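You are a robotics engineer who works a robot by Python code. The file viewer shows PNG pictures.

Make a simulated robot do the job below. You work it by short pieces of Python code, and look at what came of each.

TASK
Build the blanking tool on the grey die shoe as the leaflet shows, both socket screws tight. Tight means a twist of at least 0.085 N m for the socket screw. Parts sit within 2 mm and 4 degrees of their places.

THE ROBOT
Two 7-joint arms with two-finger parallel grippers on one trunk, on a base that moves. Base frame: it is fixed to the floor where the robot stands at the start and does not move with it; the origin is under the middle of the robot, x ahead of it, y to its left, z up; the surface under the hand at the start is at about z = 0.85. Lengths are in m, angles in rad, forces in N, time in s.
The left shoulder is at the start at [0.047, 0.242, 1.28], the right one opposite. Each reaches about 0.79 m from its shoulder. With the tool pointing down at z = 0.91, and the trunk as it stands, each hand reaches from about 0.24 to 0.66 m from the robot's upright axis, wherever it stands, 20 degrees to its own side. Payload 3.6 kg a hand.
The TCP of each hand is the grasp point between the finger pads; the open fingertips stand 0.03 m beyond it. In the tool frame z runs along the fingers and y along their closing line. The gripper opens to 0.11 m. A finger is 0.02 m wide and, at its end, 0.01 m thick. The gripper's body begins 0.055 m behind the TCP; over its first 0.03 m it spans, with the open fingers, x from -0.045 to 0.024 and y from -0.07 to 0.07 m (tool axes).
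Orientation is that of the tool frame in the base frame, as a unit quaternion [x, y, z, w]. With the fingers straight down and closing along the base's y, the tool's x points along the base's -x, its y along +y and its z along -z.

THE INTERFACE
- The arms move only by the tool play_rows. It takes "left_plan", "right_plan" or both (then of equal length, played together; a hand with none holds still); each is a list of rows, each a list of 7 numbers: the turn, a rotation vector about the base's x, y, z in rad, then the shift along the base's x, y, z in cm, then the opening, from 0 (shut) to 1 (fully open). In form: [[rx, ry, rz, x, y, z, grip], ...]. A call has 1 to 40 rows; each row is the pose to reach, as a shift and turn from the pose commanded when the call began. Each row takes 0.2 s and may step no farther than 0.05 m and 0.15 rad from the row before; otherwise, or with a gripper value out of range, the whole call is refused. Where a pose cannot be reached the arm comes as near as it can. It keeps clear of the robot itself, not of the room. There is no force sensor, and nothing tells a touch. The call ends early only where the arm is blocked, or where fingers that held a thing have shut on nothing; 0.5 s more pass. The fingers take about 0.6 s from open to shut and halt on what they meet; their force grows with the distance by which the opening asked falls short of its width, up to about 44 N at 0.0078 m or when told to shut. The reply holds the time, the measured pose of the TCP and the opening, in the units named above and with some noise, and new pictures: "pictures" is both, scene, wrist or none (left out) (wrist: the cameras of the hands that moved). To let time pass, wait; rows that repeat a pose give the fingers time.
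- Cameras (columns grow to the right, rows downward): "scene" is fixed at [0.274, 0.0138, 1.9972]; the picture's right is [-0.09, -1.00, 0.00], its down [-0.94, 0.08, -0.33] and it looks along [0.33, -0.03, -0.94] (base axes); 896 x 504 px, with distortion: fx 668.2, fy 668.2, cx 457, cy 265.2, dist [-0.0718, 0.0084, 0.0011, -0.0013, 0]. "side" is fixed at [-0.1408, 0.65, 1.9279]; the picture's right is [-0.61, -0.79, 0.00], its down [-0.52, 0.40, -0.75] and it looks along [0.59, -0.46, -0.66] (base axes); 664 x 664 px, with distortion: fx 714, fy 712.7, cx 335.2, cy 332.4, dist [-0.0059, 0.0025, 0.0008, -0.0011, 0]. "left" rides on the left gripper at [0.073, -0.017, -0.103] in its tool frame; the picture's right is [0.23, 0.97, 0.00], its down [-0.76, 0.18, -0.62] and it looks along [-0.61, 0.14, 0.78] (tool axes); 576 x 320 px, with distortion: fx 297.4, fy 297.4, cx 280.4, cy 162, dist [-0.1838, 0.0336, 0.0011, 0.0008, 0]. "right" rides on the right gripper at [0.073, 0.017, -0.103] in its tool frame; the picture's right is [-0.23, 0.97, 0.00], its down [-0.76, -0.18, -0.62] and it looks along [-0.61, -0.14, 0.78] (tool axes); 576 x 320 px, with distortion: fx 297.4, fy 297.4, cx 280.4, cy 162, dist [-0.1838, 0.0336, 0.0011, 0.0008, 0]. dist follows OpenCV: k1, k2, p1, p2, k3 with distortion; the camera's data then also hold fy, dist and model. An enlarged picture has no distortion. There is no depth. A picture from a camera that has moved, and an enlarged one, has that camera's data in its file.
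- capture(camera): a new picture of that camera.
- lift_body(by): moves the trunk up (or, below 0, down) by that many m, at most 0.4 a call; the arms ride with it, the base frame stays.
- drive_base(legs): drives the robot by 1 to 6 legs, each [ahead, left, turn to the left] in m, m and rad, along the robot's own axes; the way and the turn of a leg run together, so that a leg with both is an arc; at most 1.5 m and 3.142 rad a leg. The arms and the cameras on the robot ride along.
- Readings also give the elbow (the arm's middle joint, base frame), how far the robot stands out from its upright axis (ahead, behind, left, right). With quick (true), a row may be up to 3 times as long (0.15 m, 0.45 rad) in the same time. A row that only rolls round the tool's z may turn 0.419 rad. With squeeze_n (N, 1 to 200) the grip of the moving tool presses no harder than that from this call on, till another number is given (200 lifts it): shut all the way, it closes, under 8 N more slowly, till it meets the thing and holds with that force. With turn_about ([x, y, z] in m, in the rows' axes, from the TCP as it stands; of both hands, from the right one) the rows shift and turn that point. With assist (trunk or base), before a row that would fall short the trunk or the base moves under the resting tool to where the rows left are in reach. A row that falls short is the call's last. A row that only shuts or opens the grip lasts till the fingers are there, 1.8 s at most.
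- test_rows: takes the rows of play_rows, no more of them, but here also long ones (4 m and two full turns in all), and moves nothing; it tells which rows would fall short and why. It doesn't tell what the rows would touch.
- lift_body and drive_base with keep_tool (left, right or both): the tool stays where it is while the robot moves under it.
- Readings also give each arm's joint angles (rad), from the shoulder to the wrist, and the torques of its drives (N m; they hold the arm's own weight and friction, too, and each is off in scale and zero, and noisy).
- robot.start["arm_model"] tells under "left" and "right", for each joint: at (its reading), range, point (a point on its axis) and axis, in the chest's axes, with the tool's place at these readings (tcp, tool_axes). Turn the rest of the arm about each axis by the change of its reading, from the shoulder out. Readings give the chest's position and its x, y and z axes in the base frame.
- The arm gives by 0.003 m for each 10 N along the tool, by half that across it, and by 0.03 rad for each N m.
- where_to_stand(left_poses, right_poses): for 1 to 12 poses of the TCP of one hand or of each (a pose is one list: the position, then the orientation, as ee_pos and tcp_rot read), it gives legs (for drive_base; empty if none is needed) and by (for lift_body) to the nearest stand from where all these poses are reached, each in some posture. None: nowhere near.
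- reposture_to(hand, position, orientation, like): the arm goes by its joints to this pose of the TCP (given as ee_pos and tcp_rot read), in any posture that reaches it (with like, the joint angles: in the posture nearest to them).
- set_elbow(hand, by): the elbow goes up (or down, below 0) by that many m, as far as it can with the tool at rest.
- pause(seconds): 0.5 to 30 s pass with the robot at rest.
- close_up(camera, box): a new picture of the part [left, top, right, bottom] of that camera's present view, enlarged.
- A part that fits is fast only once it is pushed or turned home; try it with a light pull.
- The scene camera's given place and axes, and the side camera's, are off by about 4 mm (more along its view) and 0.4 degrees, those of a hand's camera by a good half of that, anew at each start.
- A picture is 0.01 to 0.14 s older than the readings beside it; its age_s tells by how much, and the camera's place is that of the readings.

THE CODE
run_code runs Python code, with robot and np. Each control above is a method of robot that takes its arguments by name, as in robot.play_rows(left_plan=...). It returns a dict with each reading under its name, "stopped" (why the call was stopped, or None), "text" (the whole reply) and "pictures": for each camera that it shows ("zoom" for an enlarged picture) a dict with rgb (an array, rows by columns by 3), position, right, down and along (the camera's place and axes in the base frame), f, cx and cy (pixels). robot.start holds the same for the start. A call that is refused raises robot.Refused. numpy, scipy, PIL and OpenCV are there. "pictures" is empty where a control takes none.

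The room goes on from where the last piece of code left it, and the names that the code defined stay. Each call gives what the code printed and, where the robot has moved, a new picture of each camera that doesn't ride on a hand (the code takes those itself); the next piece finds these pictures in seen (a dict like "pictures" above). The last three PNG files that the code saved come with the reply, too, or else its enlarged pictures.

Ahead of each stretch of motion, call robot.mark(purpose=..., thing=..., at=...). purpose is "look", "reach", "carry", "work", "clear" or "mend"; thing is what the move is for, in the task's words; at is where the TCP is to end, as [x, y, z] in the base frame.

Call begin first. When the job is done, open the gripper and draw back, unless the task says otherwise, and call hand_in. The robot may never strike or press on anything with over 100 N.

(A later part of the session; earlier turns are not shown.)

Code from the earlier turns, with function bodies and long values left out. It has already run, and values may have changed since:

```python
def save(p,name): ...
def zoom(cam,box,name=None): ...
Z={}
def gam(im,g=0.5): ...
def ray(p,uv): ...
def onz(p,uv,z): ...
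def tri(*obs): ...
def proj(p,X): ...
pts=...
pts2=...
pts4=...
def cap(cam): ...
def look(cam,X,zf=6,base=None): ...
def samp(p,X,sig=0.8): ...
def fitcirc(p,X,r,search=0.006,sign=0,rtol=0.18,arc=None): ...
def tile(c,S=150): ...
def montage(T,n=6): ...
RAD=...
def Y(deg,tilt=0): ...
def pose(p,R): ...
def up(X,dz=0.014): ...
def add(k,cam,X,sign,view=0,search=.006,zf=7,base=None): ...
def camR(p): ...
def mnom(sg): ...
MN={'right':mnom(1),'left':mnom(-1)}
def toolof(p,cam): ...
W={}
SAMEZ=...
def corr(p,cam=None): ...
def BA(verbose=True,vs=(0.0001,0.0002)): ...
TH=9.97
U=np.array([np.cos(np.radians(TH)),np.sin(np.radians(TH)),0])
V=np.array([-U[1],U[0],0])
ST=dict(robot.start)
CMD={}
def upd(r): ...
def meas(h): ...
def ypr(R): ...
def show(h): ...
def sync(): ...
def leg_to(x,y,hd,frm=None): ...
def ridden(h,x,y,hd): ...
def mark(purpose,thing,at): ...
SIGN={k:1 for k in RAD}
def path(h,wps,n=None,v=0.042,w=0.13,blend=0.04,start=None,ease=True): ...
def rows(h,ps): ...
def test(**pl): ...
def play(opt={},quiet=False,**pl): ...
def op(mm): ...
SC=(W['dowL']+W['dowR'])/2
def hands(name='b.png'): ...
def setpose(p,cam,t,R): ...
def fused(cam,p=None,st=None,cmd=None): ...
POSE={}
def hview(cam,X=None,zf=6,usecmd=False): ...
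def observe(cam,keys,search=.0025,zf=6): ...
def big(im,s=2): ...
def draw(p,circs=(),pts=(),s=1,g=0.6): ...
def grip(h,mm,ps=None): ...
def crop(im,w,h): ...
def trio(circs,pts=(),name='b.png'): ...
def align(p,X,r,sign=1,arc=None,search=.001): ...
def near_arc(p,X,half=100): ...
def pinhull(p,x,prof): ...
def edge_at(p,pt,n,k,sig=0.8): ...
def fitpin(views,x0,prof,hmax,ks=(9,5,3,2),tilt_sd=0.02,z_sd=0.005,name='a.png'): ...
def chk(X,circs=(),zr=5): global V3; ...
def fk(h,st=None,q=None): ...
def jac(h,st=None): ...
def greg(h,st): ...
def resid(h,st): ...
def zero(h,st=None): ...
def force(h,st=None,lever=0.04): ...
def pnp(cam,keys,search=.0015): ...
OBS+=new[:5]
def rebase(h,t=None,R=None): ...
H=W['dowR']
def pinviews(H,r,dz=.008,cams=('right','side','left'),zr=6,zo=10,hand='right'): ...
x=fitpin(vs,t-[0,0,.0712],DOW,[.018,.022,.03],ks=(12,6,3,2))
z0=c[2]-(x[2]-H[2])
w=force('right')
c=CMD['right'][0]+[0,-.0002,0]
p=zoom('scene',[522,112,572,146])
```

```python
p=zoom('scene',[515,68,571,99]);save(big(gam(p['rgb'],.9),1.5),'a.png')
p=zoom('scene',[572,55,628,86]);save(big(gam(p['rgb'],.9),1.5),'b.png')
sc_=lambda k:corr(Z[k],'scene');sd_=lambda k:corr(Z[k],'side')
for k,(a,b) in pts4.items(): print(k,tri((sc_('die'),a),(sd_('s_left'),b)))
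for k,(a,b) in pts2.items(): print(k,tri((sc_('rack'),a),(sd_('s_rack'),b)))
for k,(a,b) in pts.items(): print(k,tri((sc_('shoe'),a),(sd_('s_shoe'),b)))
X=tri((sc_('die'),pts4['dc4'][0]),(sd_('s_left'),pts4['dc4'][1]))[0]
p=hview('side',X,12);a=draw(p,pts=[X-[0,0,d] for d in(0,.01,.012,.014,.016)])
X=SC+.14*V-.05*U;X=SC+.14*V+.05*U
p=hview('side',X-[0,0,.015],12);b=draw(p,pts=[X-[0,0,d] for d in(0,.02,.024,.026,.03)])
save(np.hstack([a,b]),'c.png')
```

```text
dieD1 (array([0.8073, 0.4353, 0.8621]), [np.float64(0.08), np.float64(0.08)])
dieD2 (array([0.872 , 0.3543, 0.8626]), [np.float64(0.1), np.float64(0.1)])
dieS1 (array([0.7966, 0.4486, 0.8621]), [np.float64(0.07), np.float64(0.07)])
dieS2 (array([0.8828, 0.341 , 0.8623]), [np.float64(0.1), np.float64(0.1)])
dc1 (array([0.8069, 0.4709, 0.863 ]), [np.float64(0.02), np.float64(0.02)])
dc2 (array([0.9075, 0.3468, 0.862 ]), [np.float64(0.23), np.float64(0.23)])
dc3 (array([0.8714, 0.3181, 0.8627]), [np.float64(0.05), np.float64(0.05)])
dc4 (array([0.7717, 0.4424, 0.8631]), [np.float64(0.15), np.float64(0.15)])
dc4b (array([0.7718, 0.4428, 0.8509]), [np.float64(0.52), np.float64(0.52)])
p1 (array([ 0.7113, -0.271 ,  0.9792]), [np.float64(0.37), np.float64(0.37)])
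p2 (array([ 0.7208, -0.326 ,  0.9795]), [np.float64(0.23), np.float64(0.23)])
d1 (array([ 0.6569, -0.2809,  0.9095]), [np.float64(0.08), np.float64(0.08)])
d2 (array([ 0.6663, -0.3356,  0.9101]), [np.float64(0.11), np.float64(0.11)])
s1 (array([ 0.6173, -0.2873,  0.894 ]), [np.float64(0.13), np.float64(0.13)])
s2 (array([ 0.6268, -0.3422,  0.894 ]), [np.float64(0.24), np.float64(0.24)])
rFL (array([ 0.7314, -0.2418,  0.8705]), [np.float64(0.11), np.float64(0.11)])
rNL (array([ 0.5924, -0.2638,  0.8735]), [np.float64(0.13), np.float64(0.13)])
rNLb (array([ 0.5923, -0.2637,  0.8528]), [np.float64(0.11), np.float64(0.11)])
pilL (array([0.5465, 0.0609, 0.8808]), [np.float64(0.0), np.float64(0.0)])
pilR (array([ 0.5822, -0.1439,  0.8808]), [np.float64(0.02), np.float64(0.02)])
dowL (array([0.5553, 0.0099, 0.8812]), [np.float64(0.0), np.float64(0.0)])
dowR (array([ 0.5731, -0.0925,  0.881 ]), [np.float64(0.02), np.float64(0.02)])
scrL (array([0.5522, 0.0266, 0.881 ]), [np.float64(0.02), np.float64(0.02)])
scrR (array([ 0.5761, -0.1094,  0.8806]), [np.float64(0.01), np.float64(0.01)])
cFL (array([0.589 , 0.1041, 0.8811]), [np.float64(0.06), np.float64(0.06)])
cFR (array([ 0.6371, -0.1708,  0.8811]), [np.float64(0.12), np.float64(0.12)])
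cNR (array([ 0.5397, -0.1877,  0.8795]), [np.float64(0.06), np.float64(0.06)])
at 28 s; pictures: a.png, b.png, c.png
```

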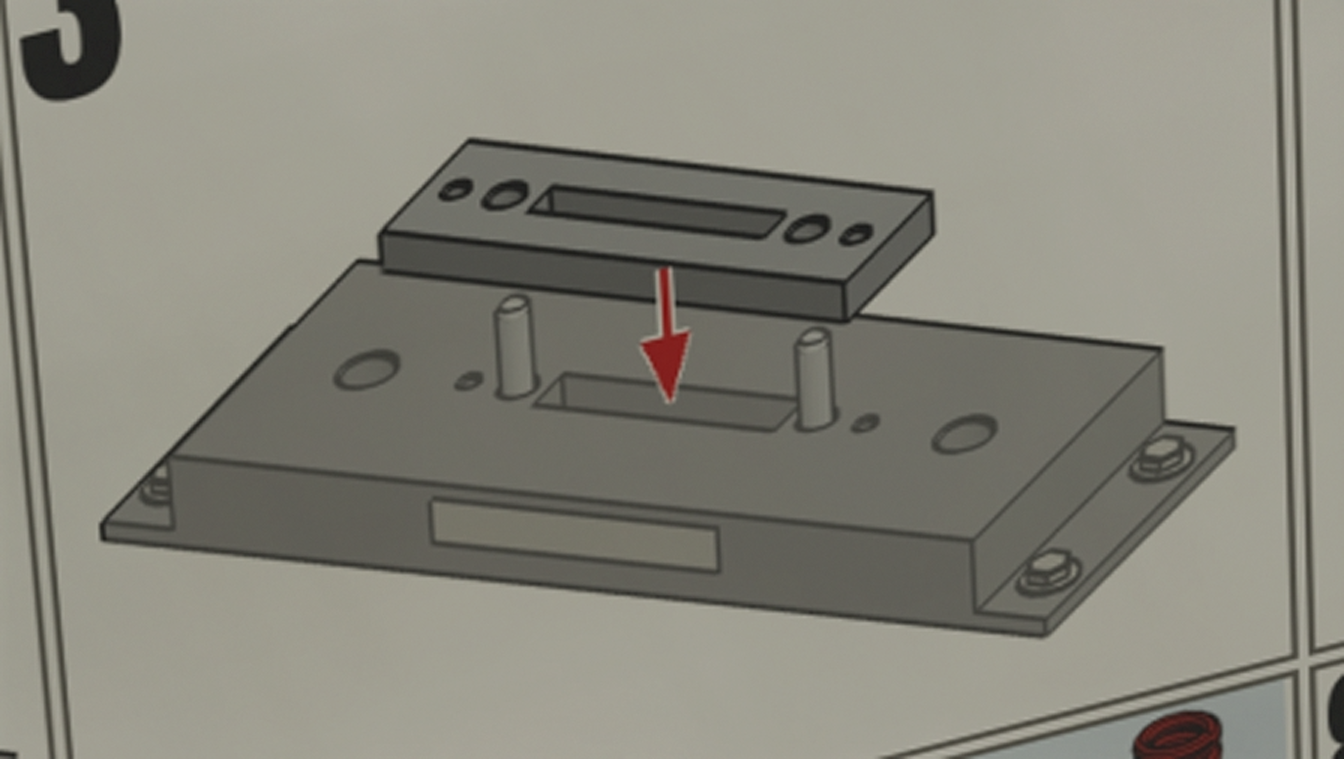

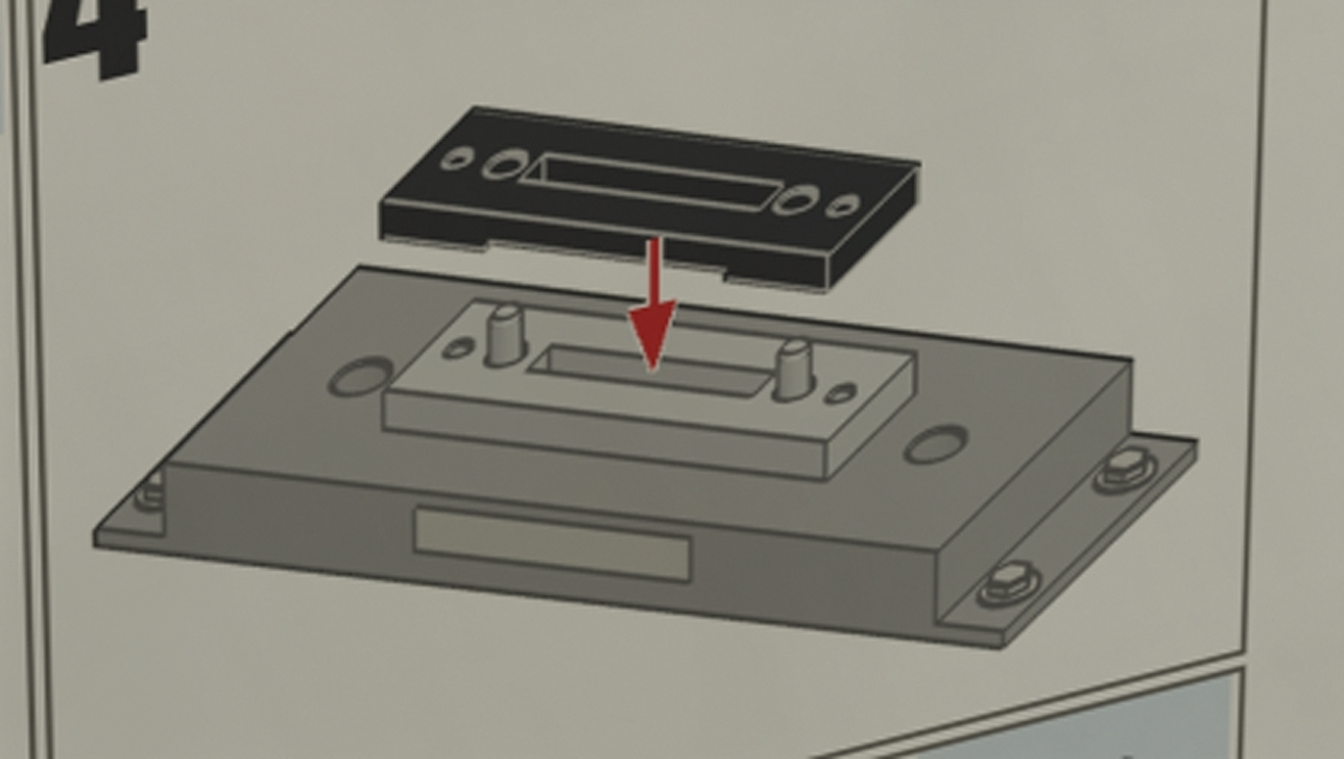

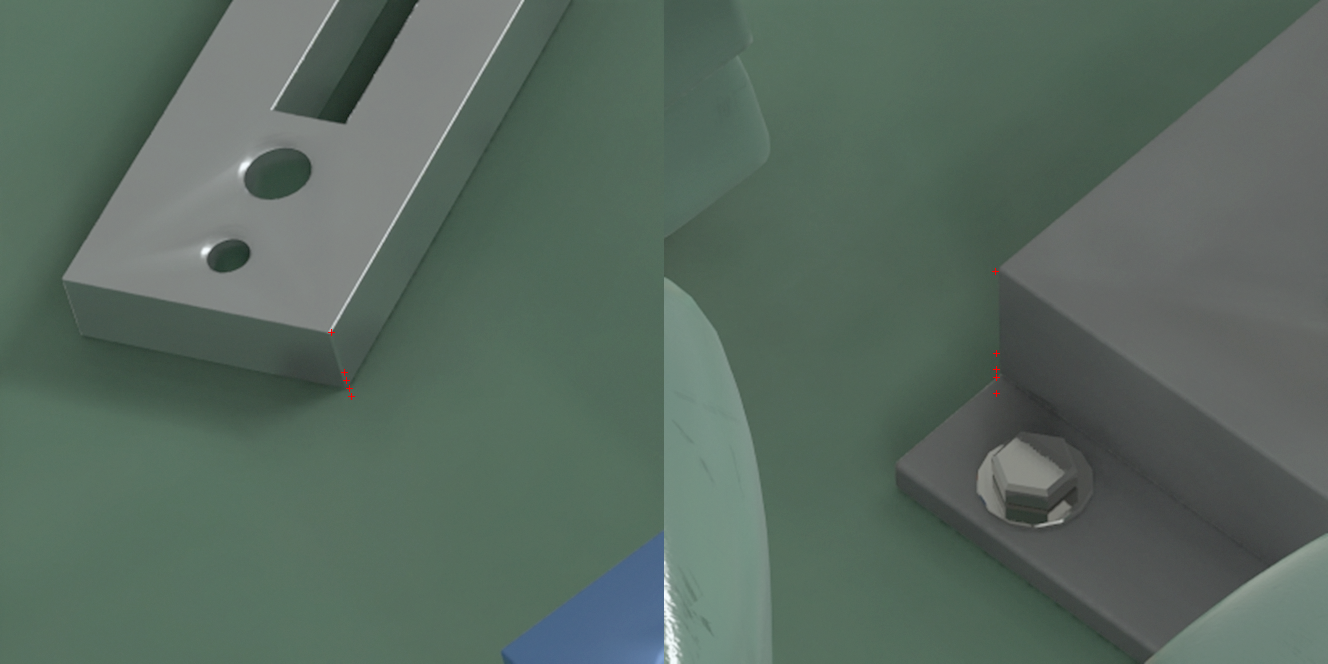

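```python
def rel(a,l,z,st=None):
    x0,y0,h0=st or ST['robot x, y, heading'];return np.array([x0+a*np.cos(h0)-l*np.sin(h0),y0+a*np.sin(h0)+l*np.cos(h0),z])
c=CMD['right'][0]+[.0004,0,0];c[2]=.9235;RW=rel(.37,-.22,1.11)
mark('clear','dowel pin',RW)
ps=path('right',[(c,None,None,.01)]);ps+=grip('right',26,ps);play(right=ps,quiet=True)
play(right=path('right',[(c+[0,0,.02],None,None,.02),(c+[0,0,.08],),(RW,Y(TH-20),op(72))]))
T=[];new=[];W['tL']=W['dowL']+[0,0,.03];W['tR']=W['dowR']+[0,0,.03]
for k in('tL','tR'):
    cs=[observe(c_,[k])[0] for c_ in('scene','side')];print(k,(tri(*[(c_['p'],c_['uv']) for c_ in cs])[0]-W['dow'+k[1]])*1000)
save(montage(T),'a.png')
DC=(W['dieD1']+W['dieD2'])/2;d=W['dieS2']-W['dieS1'];DY=np.degrees(np.arctan2(d[1],d[0]));print(DC,DY)
print(robot.where_to_stand(left_poses=[pose([DC[0],DC[1],.88],Y(DY)),pose(SC+[0,0,.032],Y(TH-90)),pose(SC+[0,0,.09],Y(TH-90))])['text'])
```

```text
{"right joints allow a turn about the tool's z of": [5.411, -1.047]}
{"right joints allow a turn about the tool's z of": [5.76, -0.873]}
right t=31.8 read [ 590.7 -323.9 1110.3] cam [ 589.76 -325.22 1108.35] [-9.8  -0.03 -0.02] cmd [ 590.04 -328.04 1110.  ] [-10.03   0.     0.  ] open 0.0726 
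   q [2.166, 0.89, -2.112, 2.204, -1.831, 1.531, -2.053] tau [12.28, -1.62, 6.01, -1.59, -0.23, 0.17, 0.09]
0 scene tL [555.19   9.87 910.92] d [-0.11  0.01  0.  ] dia 7.99 res 0.04
1 side tL [555.14   9.88 910.92] d [-0.16  0.02  0.  ] dia 8.09 res 0.074
tL [-0.1146  0.0013 29.9587]
2 scene tR [573.13 -92.5  910.92] d [-0.03 -0.04  0.  ] dia 8.02 res 0.049
3 side tR [573.06 -92.49 910.92] d [-0.1  -0.03  0.  ] dia 8.08 res 0.109
tR [-0.0309 -0.0608 29.9382]
[0.8395 0.3947 0.8622] -51.245173300661214
legs: [[0.15, 0.225, 0.0], [0.0, 0.0, -0.262]]
by: -0.1
at 32 s; pictures: scene, side, a.png
```

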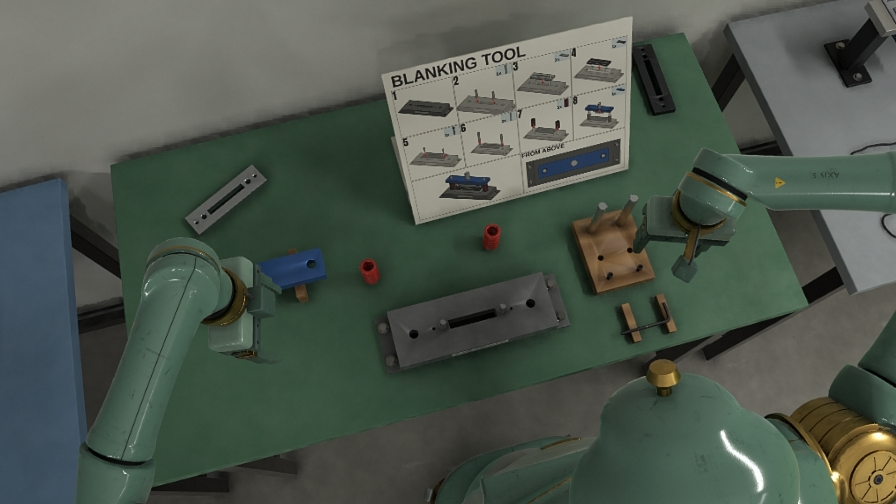

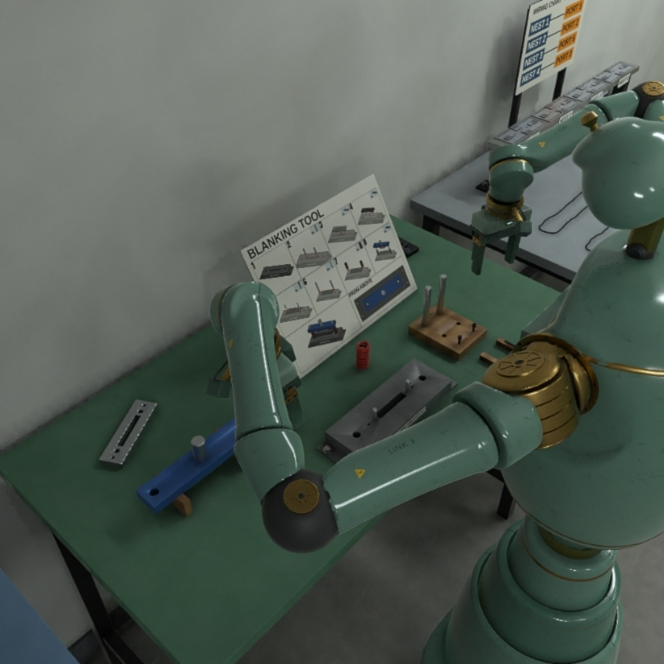

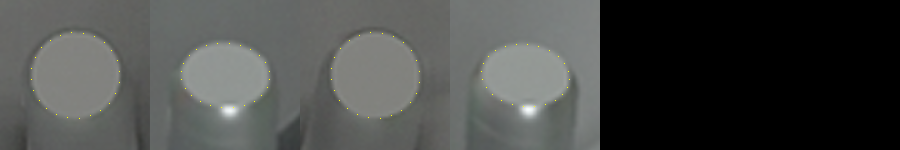

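```python
OBS+=new[2:];SAMEZ.append(['tL','tR'])
DG=np.r_[DC[:2],.881]
mark('reach','die plate',DG)
r=upd(robot.drive_base(legs=[leg_to(.25,.05,np.radians(-15))]));print(ST['robot x, y, heading'])
def sync():
    for h in MN: CMD[h]=fused(h)
sync();show('left');show('right')
ps=path('left',[(DG+[0,0,.13],Y(DY),op(72)),(DG+[0,0,.035],None,None,.025)])
test(left=ps)
test(left=path('left',[(DG+[0,0,.13],Y(DY),op(72)),(DG,),(DG+[0,0,.16],),(SC+[0,0,.14],Y(TH-90)),(SC+[0,0,.03],)]))
hands('a.png')
```

```text
[0.2506, 0.0514, -0.268]
left t=34.1 read [ 728.6  289.2 1128.7] cam [ 727.72  289.87 1130.29] [-114.52  -11.82   -0.04] cmd [ 728.16  289.54 1129.49] [-114.45  -11.8     0.01] open 0.086 
   q [1.173, 1.267, -0.894, 1.941, 2.454, -2.149, -0.326] tau [8.32, 5.21, 6.07, 0.73, 0.29, 0.06, 0.04]
right t=34.1 read [ 551.1 -258.6 1107.6] cam [ 550.32 -258.84 1109.23] [-34.63  -0.16  -0.08] cmd [ 550.71 -258.72 1108.41] [-34.64  -0.1   -0.09] open 0.0726 
   q [2.164, 0.887, -2.114, 2.203, -1.831, 1.532, -2.053] tau [11.92, -1.4, 6.19, -1.66, -0.14, 0.07, 0.03]
14 rows: every row is in reach
30 rows: every row is in reach
at 34 s; pictures: scene, side, a.png
```

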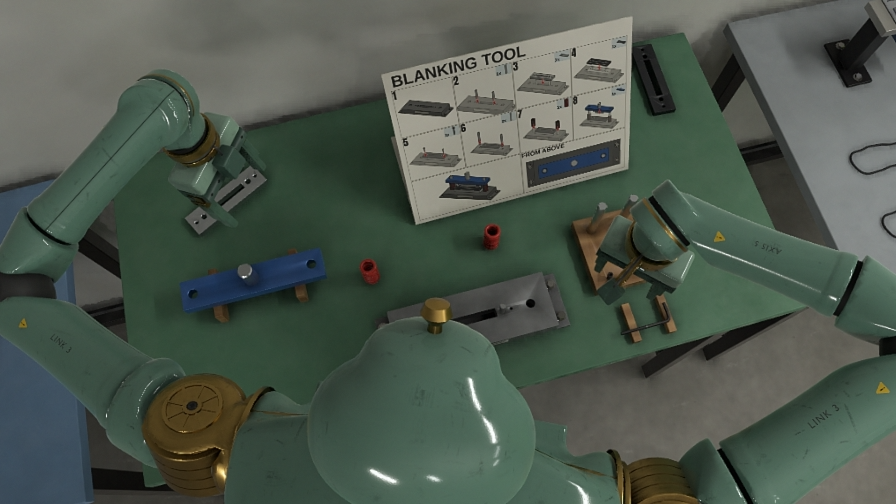

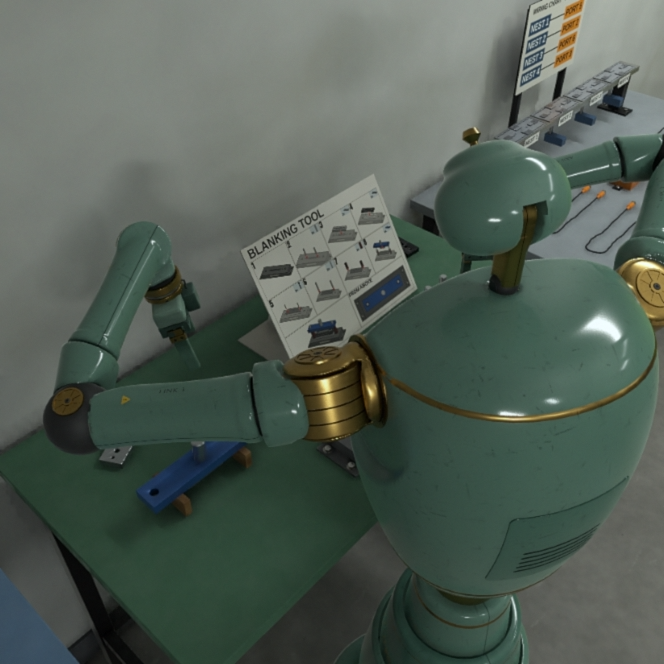

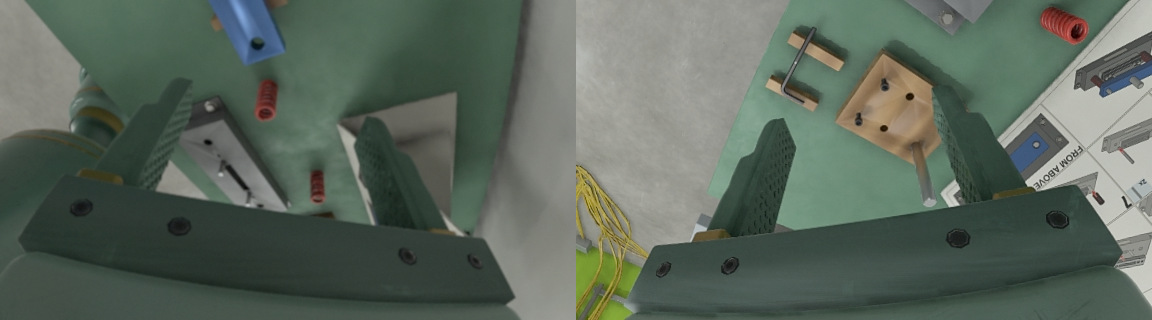

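```python
T=[];new=[];observe('left',['bluR','pilL']);observe('right',['p2','s1','s2']);observe('scene',['bluL','shank'])
Z['r_key']=hview('right',[.535,-.335,.868],5)
play(left=ps)
o=observe('left',['dieD1','dieD2','dieS2'])
save(montage(T),'a.png');hands();save(draw(Z['r_key'],s=2),'c.png')
```

```text
0 left bluR [679.95 228.41 905.82] d [0.41 0.23 0.  ] dia 16.94 res 0.127
1 left pilL [547.91  61.64 880.93] d [1.51 0.61 0.  ] dia 15.65 res 0.066
2 right p2 [ 719.98 -326.56  979.74] d [-0.6  -0.14  0.  ] dia 12.72 res 0.043
3 right s1 [ 617.28 -288.16  893.33] d [-0.21 -0.48  0.  ] dia 9.67 res 0.065
4 right s2 [ 626.98 -343.18  893.33] d [-0.16 -0.44  0.  ] dia 9.65 res 0.062
5 scene bluL [643.77 432.94 905.82] d [-0.02  0.08  0.  ] dia 16.56 res 0.069
6 scene shank [660.83 329.34 952.38] d [-0.87 -1.23  0.  ] dia 23.83 res 0.221
{"left joints allow a turn about the tool's z of": [2.967, -2.967]}
left t=37.5 read [838.2 392.7 913. ] cam [839.82 393.47 913.5 ] [-51.52  -0.    -0.01] cmd [839.48 394.71 916.  ] [-51.25   0.     0.  ] open 0.071 
   q [0.911, 1.021, -1.0, 1.229, 1.751, -1.646, -0.003] tau [10.25, 8.62, 6.1, 2.21, -0.09, 0.03, 0.08]
dieD1 out of view
7 left dieD2 [871.88 354.04 862.25] d [-0.08 -0.14  0.  ] dia 10.41 res 0.02
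8 left dieS2 [882.44 340.87 862.25] d [-0.18 -0.07  0.  ] dia 6.6 res 0.023
at 37 s; pictures: scene, side, a.png, b.png, c.png
```

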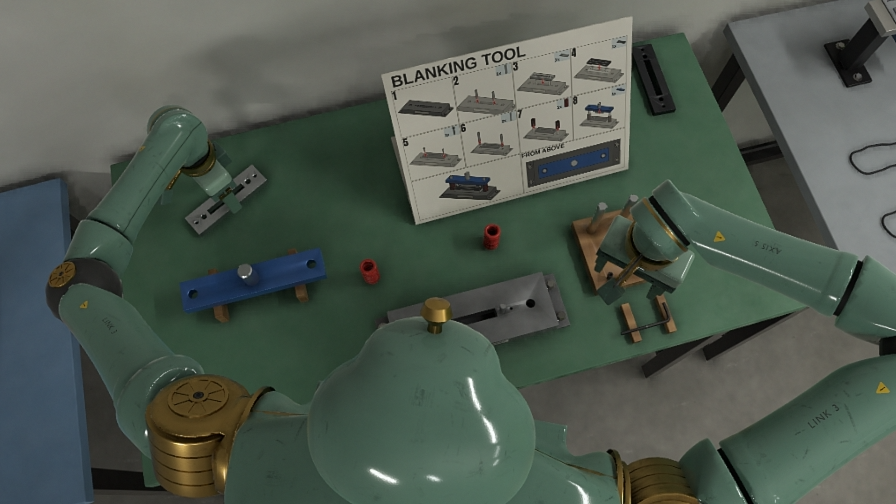

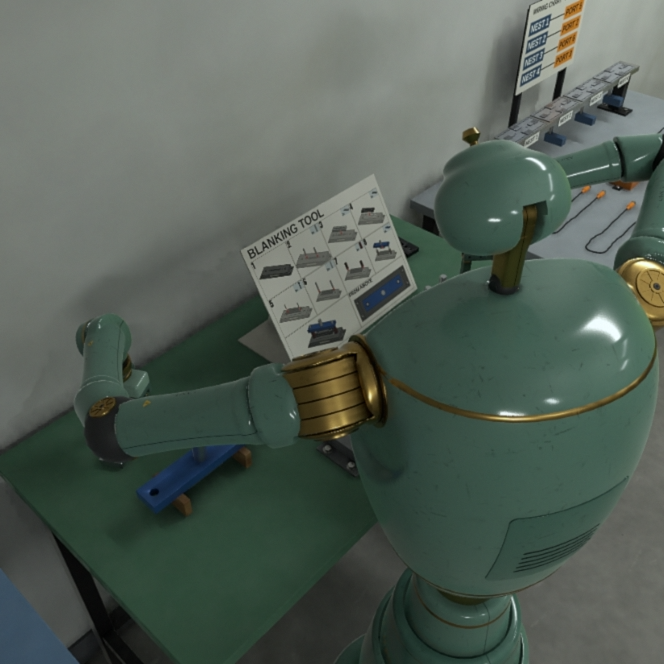

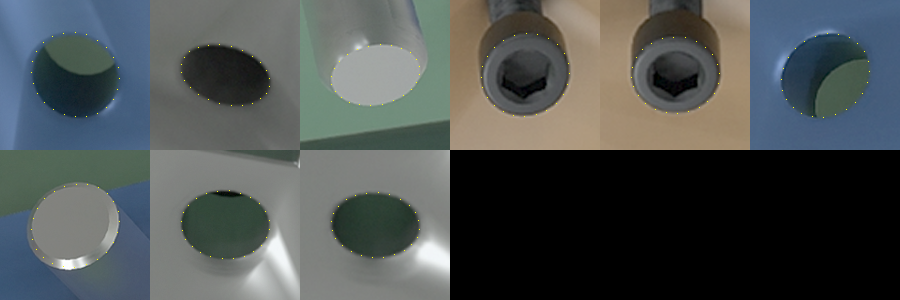

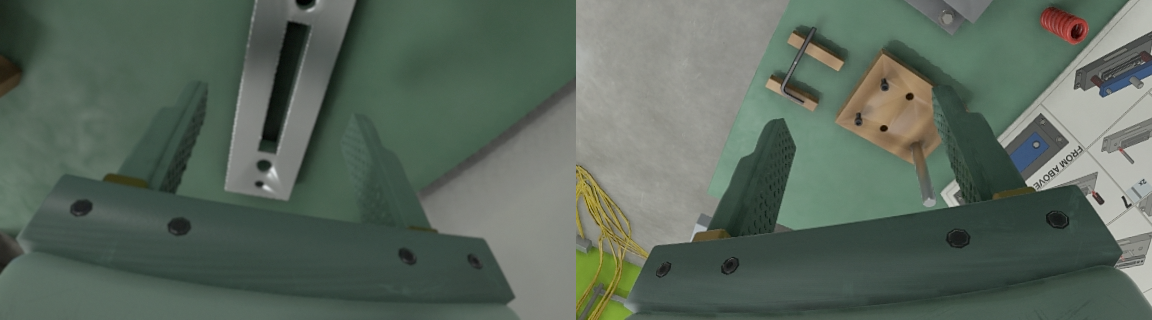

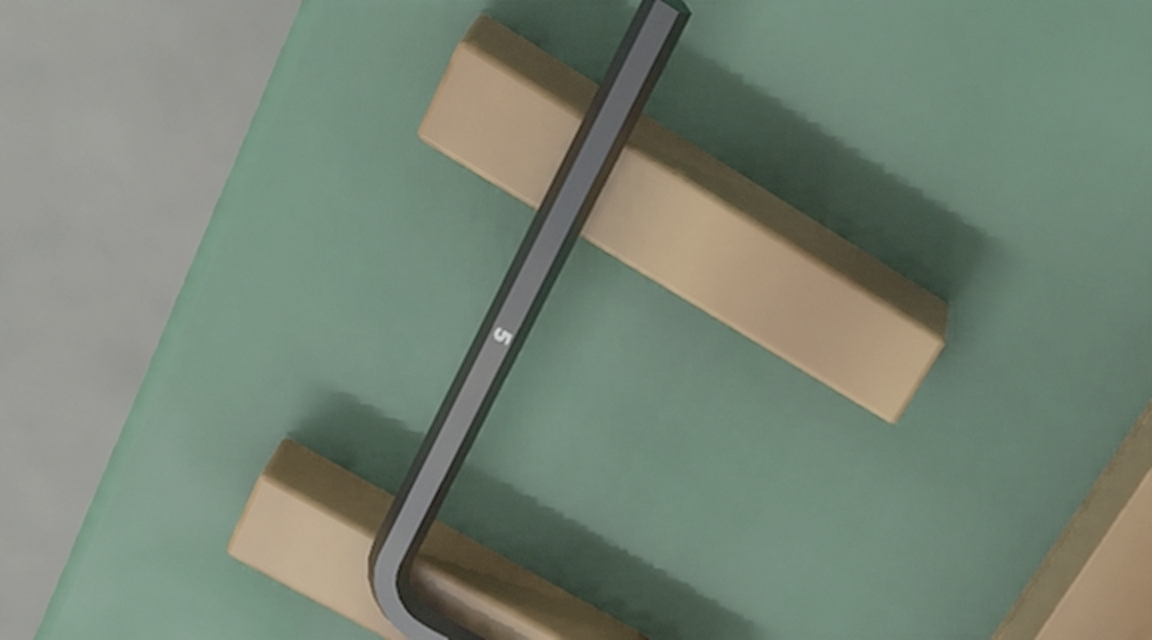

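```python
OBS+=[new[i] for i in(1,2,3,4,5,7,8)]
sync();zero('left')
ps=path('left',[(DG,Y(DY),op(62),.015)]);ps+=grip('left',0,ps)
play(left=ps);force('left');hands('a.png')
```

```text
{"left joints allow a turn about the tool's z of": [2.793, -2.967]}
left t=39.5 read [840.4 394.8 882.5] cam [842.11 396.11 882.81] [-51.05   0.04  -0.11] cmd [839.48 394.71 881.  ] [-51.25   0.     0.  ] open 0.0458 
   q [0.878, 0.969, -1.0, 1.136, 1.703, -1.574, -0.068] tau [11.51, 8.45, 5.76, 1.95, -0.1, 0.02, -0.13]
  force on left [-1.5 -0.3 -0.3] moment [ 0.13 -0.24  0.2 ]
at 40 s; pictures: scene, side, a.png
```

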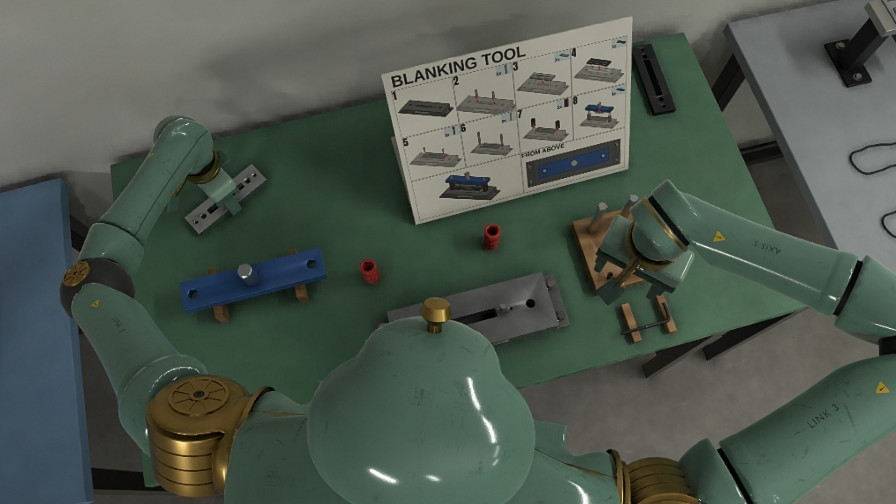

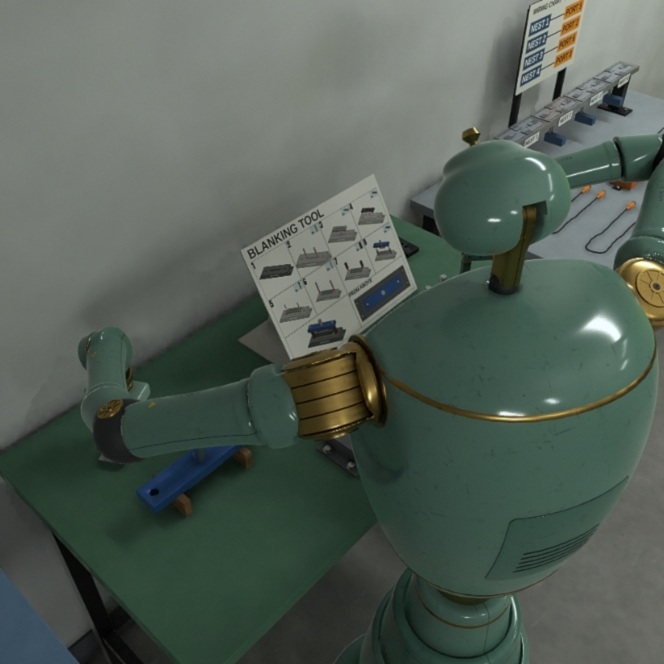

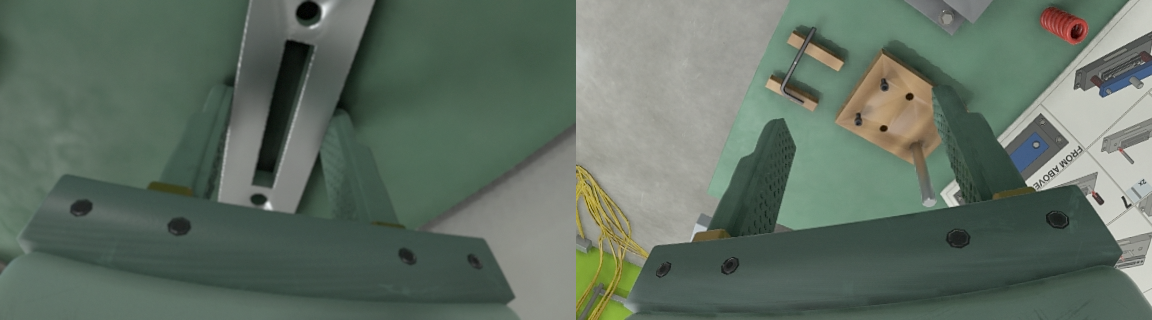

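```python
T=[];new=[];o=observe('left',['dieD1','dieD2']);t,R=POSE['left']
INH=[R.inv().apply(c_['X']-t) for c_ in o];print(np.array(INH)*1000,np.linalg.norm(INH[0]-INH[1]))
g=CMD['left'][0];Rp=Y(TH-90);hv=SC+[0,0,.030+.016+.014]-Rp.apply(np.mean(INH,0))
mark('carry','die plate',hv-[0,0,.046])
play(left=path('left',[(g+[0,0,.02],None,None,.015),(g+[0,0,.14],),(hv+[0,0,.05],Rp),(hv,None,None,.02)],blend=.05));zero('left')
hands('a.png')
```

```text
0 left dieD1 [808.71 435.63 862.25] d [1.71 0.39 0.  ] dia 10.38 res 0.015
1 left dieD2 [873.49 354.94 862.25] d [1.54 0.76 0.  ] dia 10.36 res 0.019
[[ 51.6778   0.0034  20.4771]
 [-51.8005  -0.3136  20.3385]] 0.10347883585159773
{"left joints allow a turn about the tool's z of": [4.363, -1.745]}
left t=43.9 read [565.7 -38.3 964.8] cam [566.62 -39.72 964.91] [-79.92  -0.18  -0.09] cmd [564.85 -41.34 960.94] [-80.03   0.     0.  ] open 0.0458 
   q [1.136, 0.23, -1.484, 1.916, 1.803, -2.096, 1.222] tau [12.74, -2.74, 7.41, 3.71, 0.12, -0.04, 0.08]
at 44 s; pictures: scene, side, a.png
```

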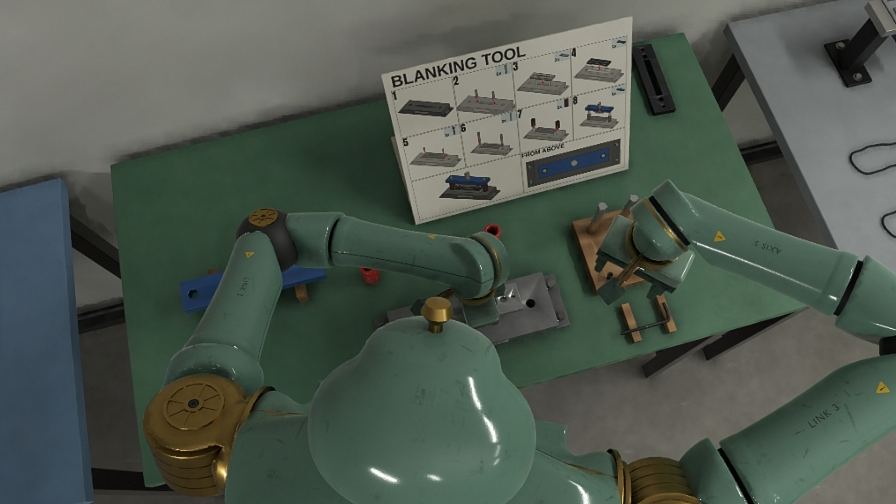

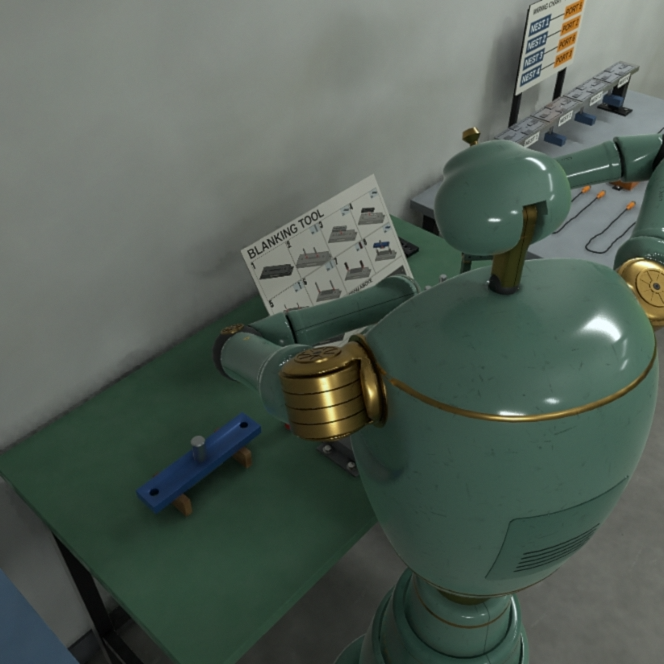

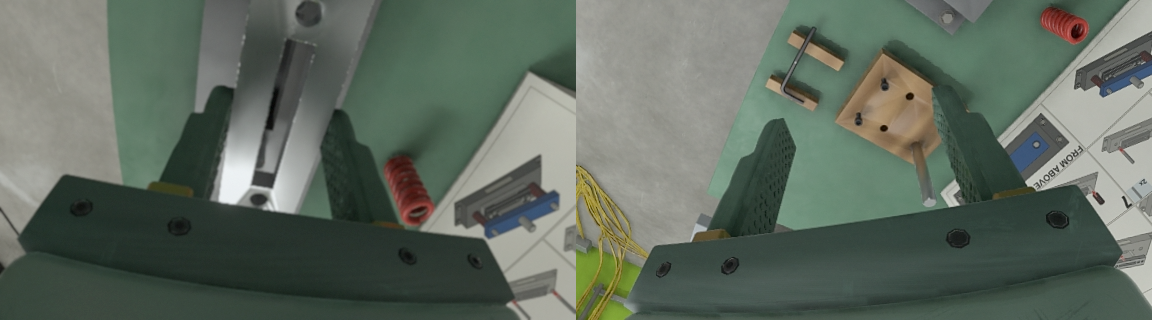

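```python
def platefit(h,INH):
    global T,new
    T=[];new=[];t,R=fused(h);W['hL'],W['hR']=[t+R.apply(v) for v in INH];W['hS']=W['hR']+(W['hR']-W['hL'])*17/104
    RAD.update(hL=.0052,hR=.0052,hS=.0033);SIGN.update(hL=0,hR=0,hS=0)
    a=observe(h,['hL','hR','tR']);b=observe('scene',['hR','hS'])
    print('in hand now',(np.array([R.inv().apply(c_['X']-t) for c_ in a[:2]])*1000).round(2))
    X,e=tri((a[1]['p'],a[1]['uv']),(b[0]['p'],b[0]['uv']));print('right hole, triangulated, from dowel top',((X-W['tR'])*1000).round(2),e)
    print('hand cam: right hole from seen dowel top',((a[1]['X']-a[2]['X'])*1000).round(2),'left',((a[0]['X']-a[2]['X']-(W['tL']-W['tR']))*1000).round(2))
    save(montage(T),'a.png');save(draw(hview(h,W['tR'],6),[(W['tR'],.004),(W['hR'],.0052)],s=2),'b.png');save(draw(hview('scene',W['hR'],10),[(W['hR'],.0052)]),'c.png')
    return a,b
a,b=platefit('left',INH)
```

```text
0 left hL [557.05  11.75 944.22] d [ 0.   -0.04  0.  ] dia 10.44 res 0.018
1 left hR [574.99 -90.12 944.67] d [0.01 0.   0.  ] dia 10.42 res 0.022
2 left tR [574.98 -93.15 910.92] d [ 1.83 -0.69  0.  ] dia 7.61 res 0.132
3 scene hR [575.12 -90.66 944.67] d [ 0.14 -0.55  0.  ] dia 10.71 res 0.083
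4 scene hS [ 577.96 -107.23  944.75] d [ 0.05 -0.46  0.  ] dia 6.92 res 0.077
in hand now [[ 51.64  -0.    20.48]
 [-51.8   -0.3   20.34]]
right hole, triangulated, from dowel top [ 2.07  1.74 33.15] [np.float64(0.06), np.float64(0.06)]
hand cam: right hole from seen dowel top [ 0.    3.04 33.75] left [-0.08  2.59 33.3 ]
at 44 s; pictures: a.png, b.png, c.png
```

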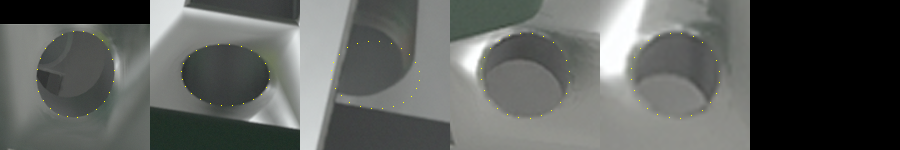

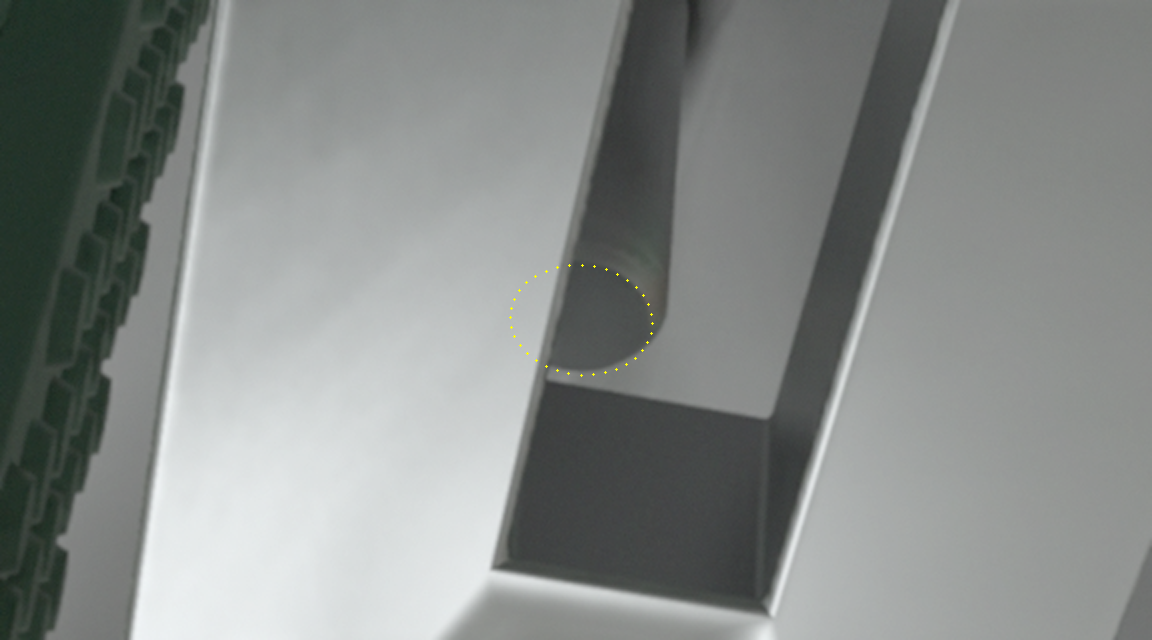

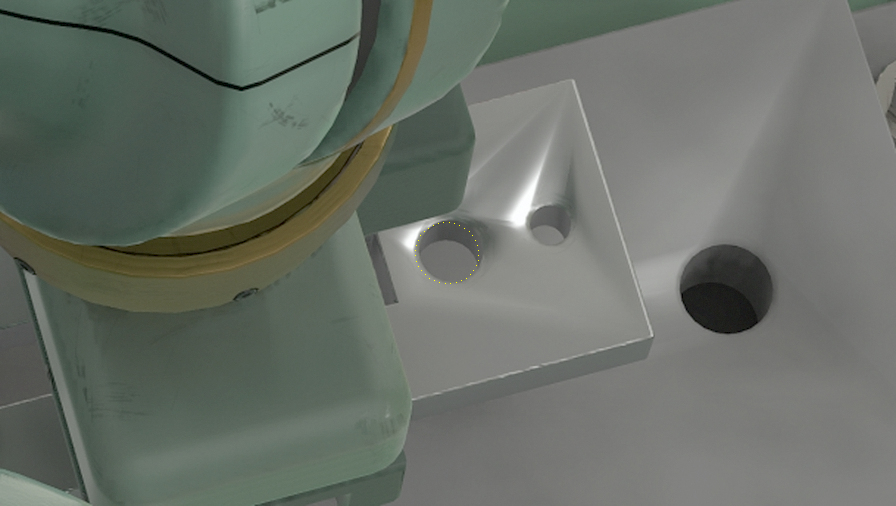

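```python
c=CMD['left'][0]+[-.0019,-.0017,-.016]
play(left=path('left',[(c,None,None,.008)]))
def platefit(h,INH,sc=('hR','hS')):
    global T,new
    T=[];new=[];t,R=fused(h);W['hL'],W['hR']=[t+R.apply(v) for v in INH];W['hS']=W['hR']+(W['hR']-W['hL'])*17/104
    print('by readings: L',((W['hL']-W['tL'])*1000).round(2),'R',((W['hR']-W['tR'])*1000).round(2))
    a=observe(h,['hL','hR']);b=observe('scene',['hR','hS'])
    X,e=tri((a[1]['p'],a[1]['uv']),(b[0]['p'],b[0]['uv']));print('right hole, triangulated, from dowel top',((X-W['tR'])*1000).round(2),e)
    save(montage(T),'a.png');save(draw(hview(h,W['tL'],6),[(W['tL'],.004),(W['hL'],.0052)],s=2),'b.png')
    return X
X=platefit('left',INH)
```

```text
{"left joints allow a turn about the tool's z of": [4.363, -1.745]}
left t=45.2 read [564.3 -40.4 948.7] cam [564.68 -41.44 947.61] [-79.88  -0.2   -0.14] cmd [562.95 -43.04 944.94] [-80.03   0.     0.  ] open 0.0458 
   q [1.096, 0.225, -1.492, 1.89, 1.747, -2.073, 1.192] tau [11.74, -3.32, 7.93, 3.71, -0.04, 0.02, 0.01]
by readings: L [ 0.03  0.03 16.64] R [ 0.15  0.44 17.02]
0 left hL [555.34   9.84 927.56] d [ 0.01 -0.05  0.  ] dia 10.43 res 0.019
1 left hR [573.32 -92.02 927.94] d [ 0.02 -0.    0.  ] dia 10.39 res 0.021
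2 scene hR [573.55 -92.02 927.94] d [ 0.24 -0.    0.  ] dia 10.52 res 0.094
3 scene hS [ 576.32 -108.53  928.01] d [0.08 0.15 0.  ] dia 7.02 res 0.077
right hole, triangulated, from dowel top [ 0.27  0.45 17.05] [np.float64(0.11), np.float64(0.11)]
at 45 s; pictures: scene, side, a.png, b.png
```

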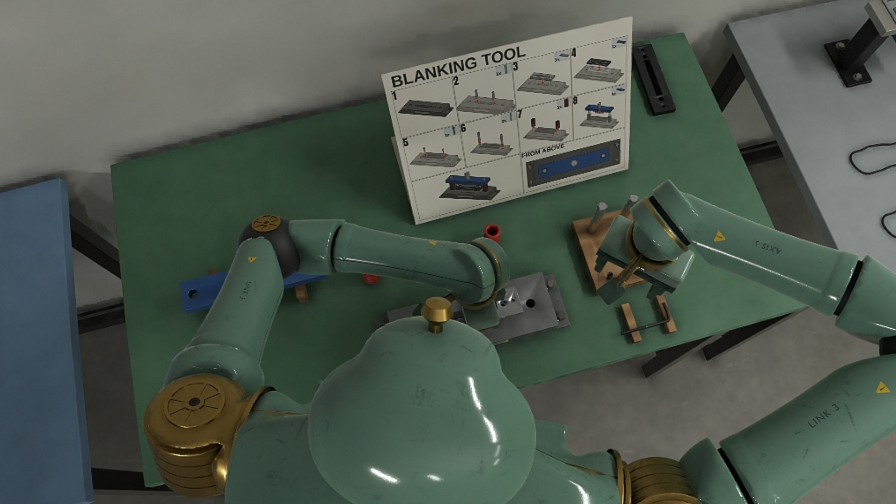

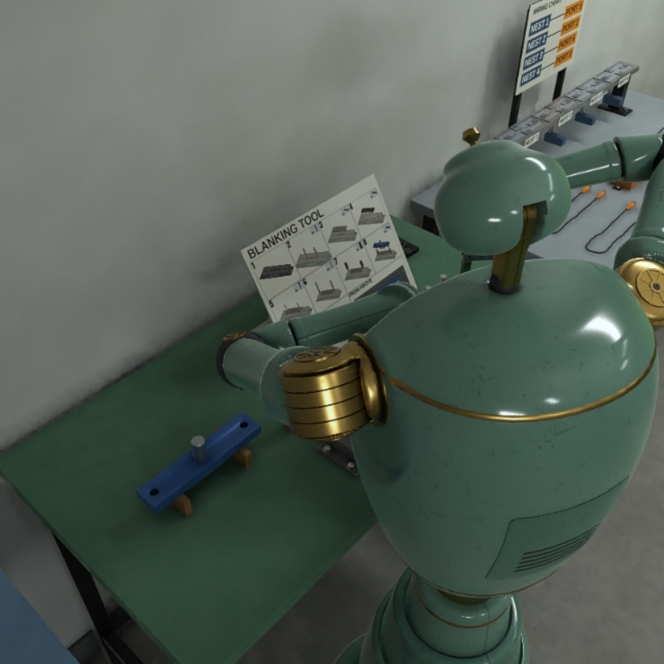

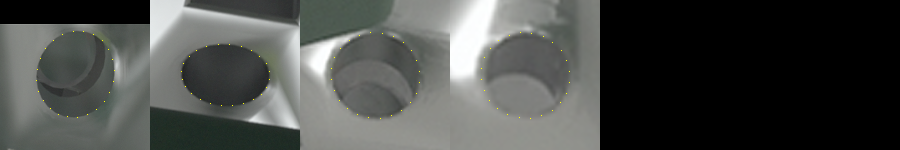

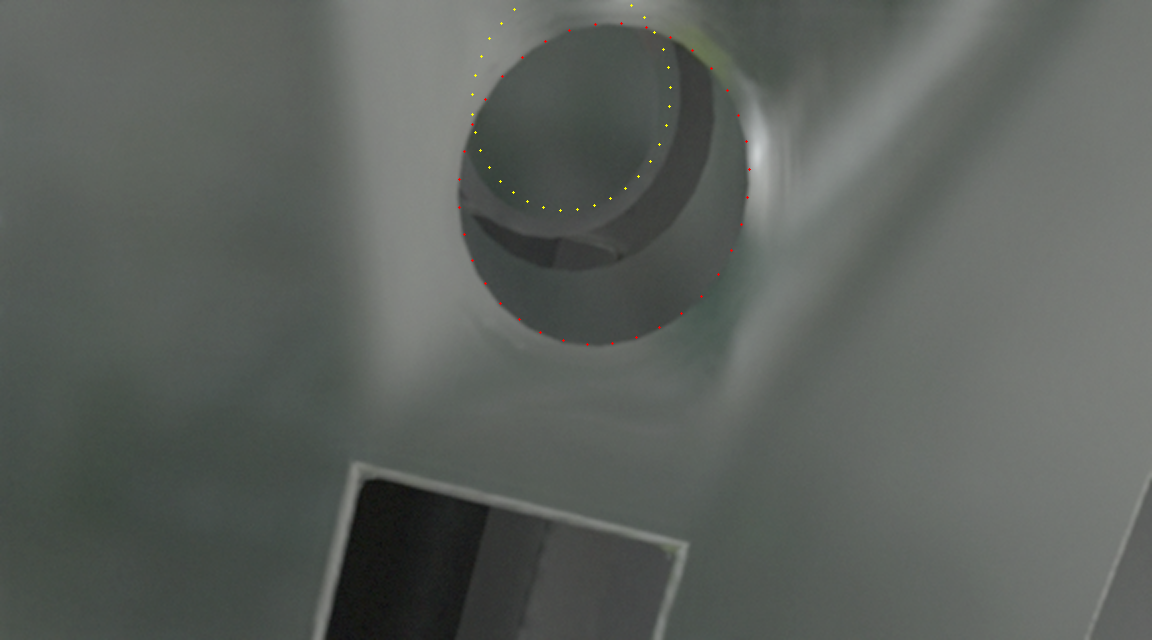

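```python
zero('left');c=CMD['left'][0]+[-.00035,-.00028,0]
play(left=path('left',[(c+[0,0,-.002],None,None,.004),(c+[0,0,-.010],None,None,.004)],blend=.001));w=force('left')
if w[2]<8:
    play(left=path('left',[(c+[0,0,-.0365],None,None,.007)]));w=force('left')
X=platefit('left',INH)
```

```text
{"left joints allow a turn about the tool's z of": [4.189, -1.745]}
left t=46.5 read [563.7 -41.8 937.3] cam [564.18 -40.2  938.92] [-79.93  -0.18  -0.05] cmd [562.6  -43.32 934.94] [-80.03   0.     0.  ] open 0.0458 
   q [1.072, 0.225, -1.497, 1.876, 1.709, -2.056, 1.169] tau [11.9, -3.57, 7.76, 4.2, 0.03, -0.03, 0.07]
  force on left [ 0.9 -0.8 -1.2] moment [-0.02  0.17 -0.06]
{"left joints allow a turn about the tool's z of": [4.014, -1.92]}
left t=48.0 read [563.5 -41.9 914. ] cam [565.11 -41.27 914.64] [-79.84  -0.06  -0.13] cmd [562.6  -43.32 908.44] [-80.03   0.     0.  ] open 0.0458 
   q [1.002, 0.218, -1.484, 1.829, 1.63, -2.04, 1.112] tau [8.56, -0.95, 4.68, 3.39, 0.14, 0.22, -0.1]
  force on left [ 0.9 -2.3 10. ] moment [ 0.62 -0.03  0.1 ]
by readings: L [ -0.13  -0.64 -17.21] R [ -0.06  -0.23 -16.81]
0 left hL [555.12   9.2  893.71] d [-0.05 -0.02  0.  ] dia 10.29 res 0.182
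1 left hR [574.22 -94.4  894.12] d [ 1.13 -1.71  0.  ] dia 11.21 res 0.217
2 scene hR [572.74 -92.71 894.12] d [-0.35 -0.02  0.  ] dia 10.67 res 0.193
3 scene hS [ 575.93 -109.67  894.18] d [-0.09 -0.32  0.  ] dia 6.65 res 0.055
right hole, triangulated, from dowel top [ -0.18  -0.07 -15.08] [np.float64(0.67), np.float64(0.67)]
at 48 s; pictures: scene, side, a.png, b.png
```

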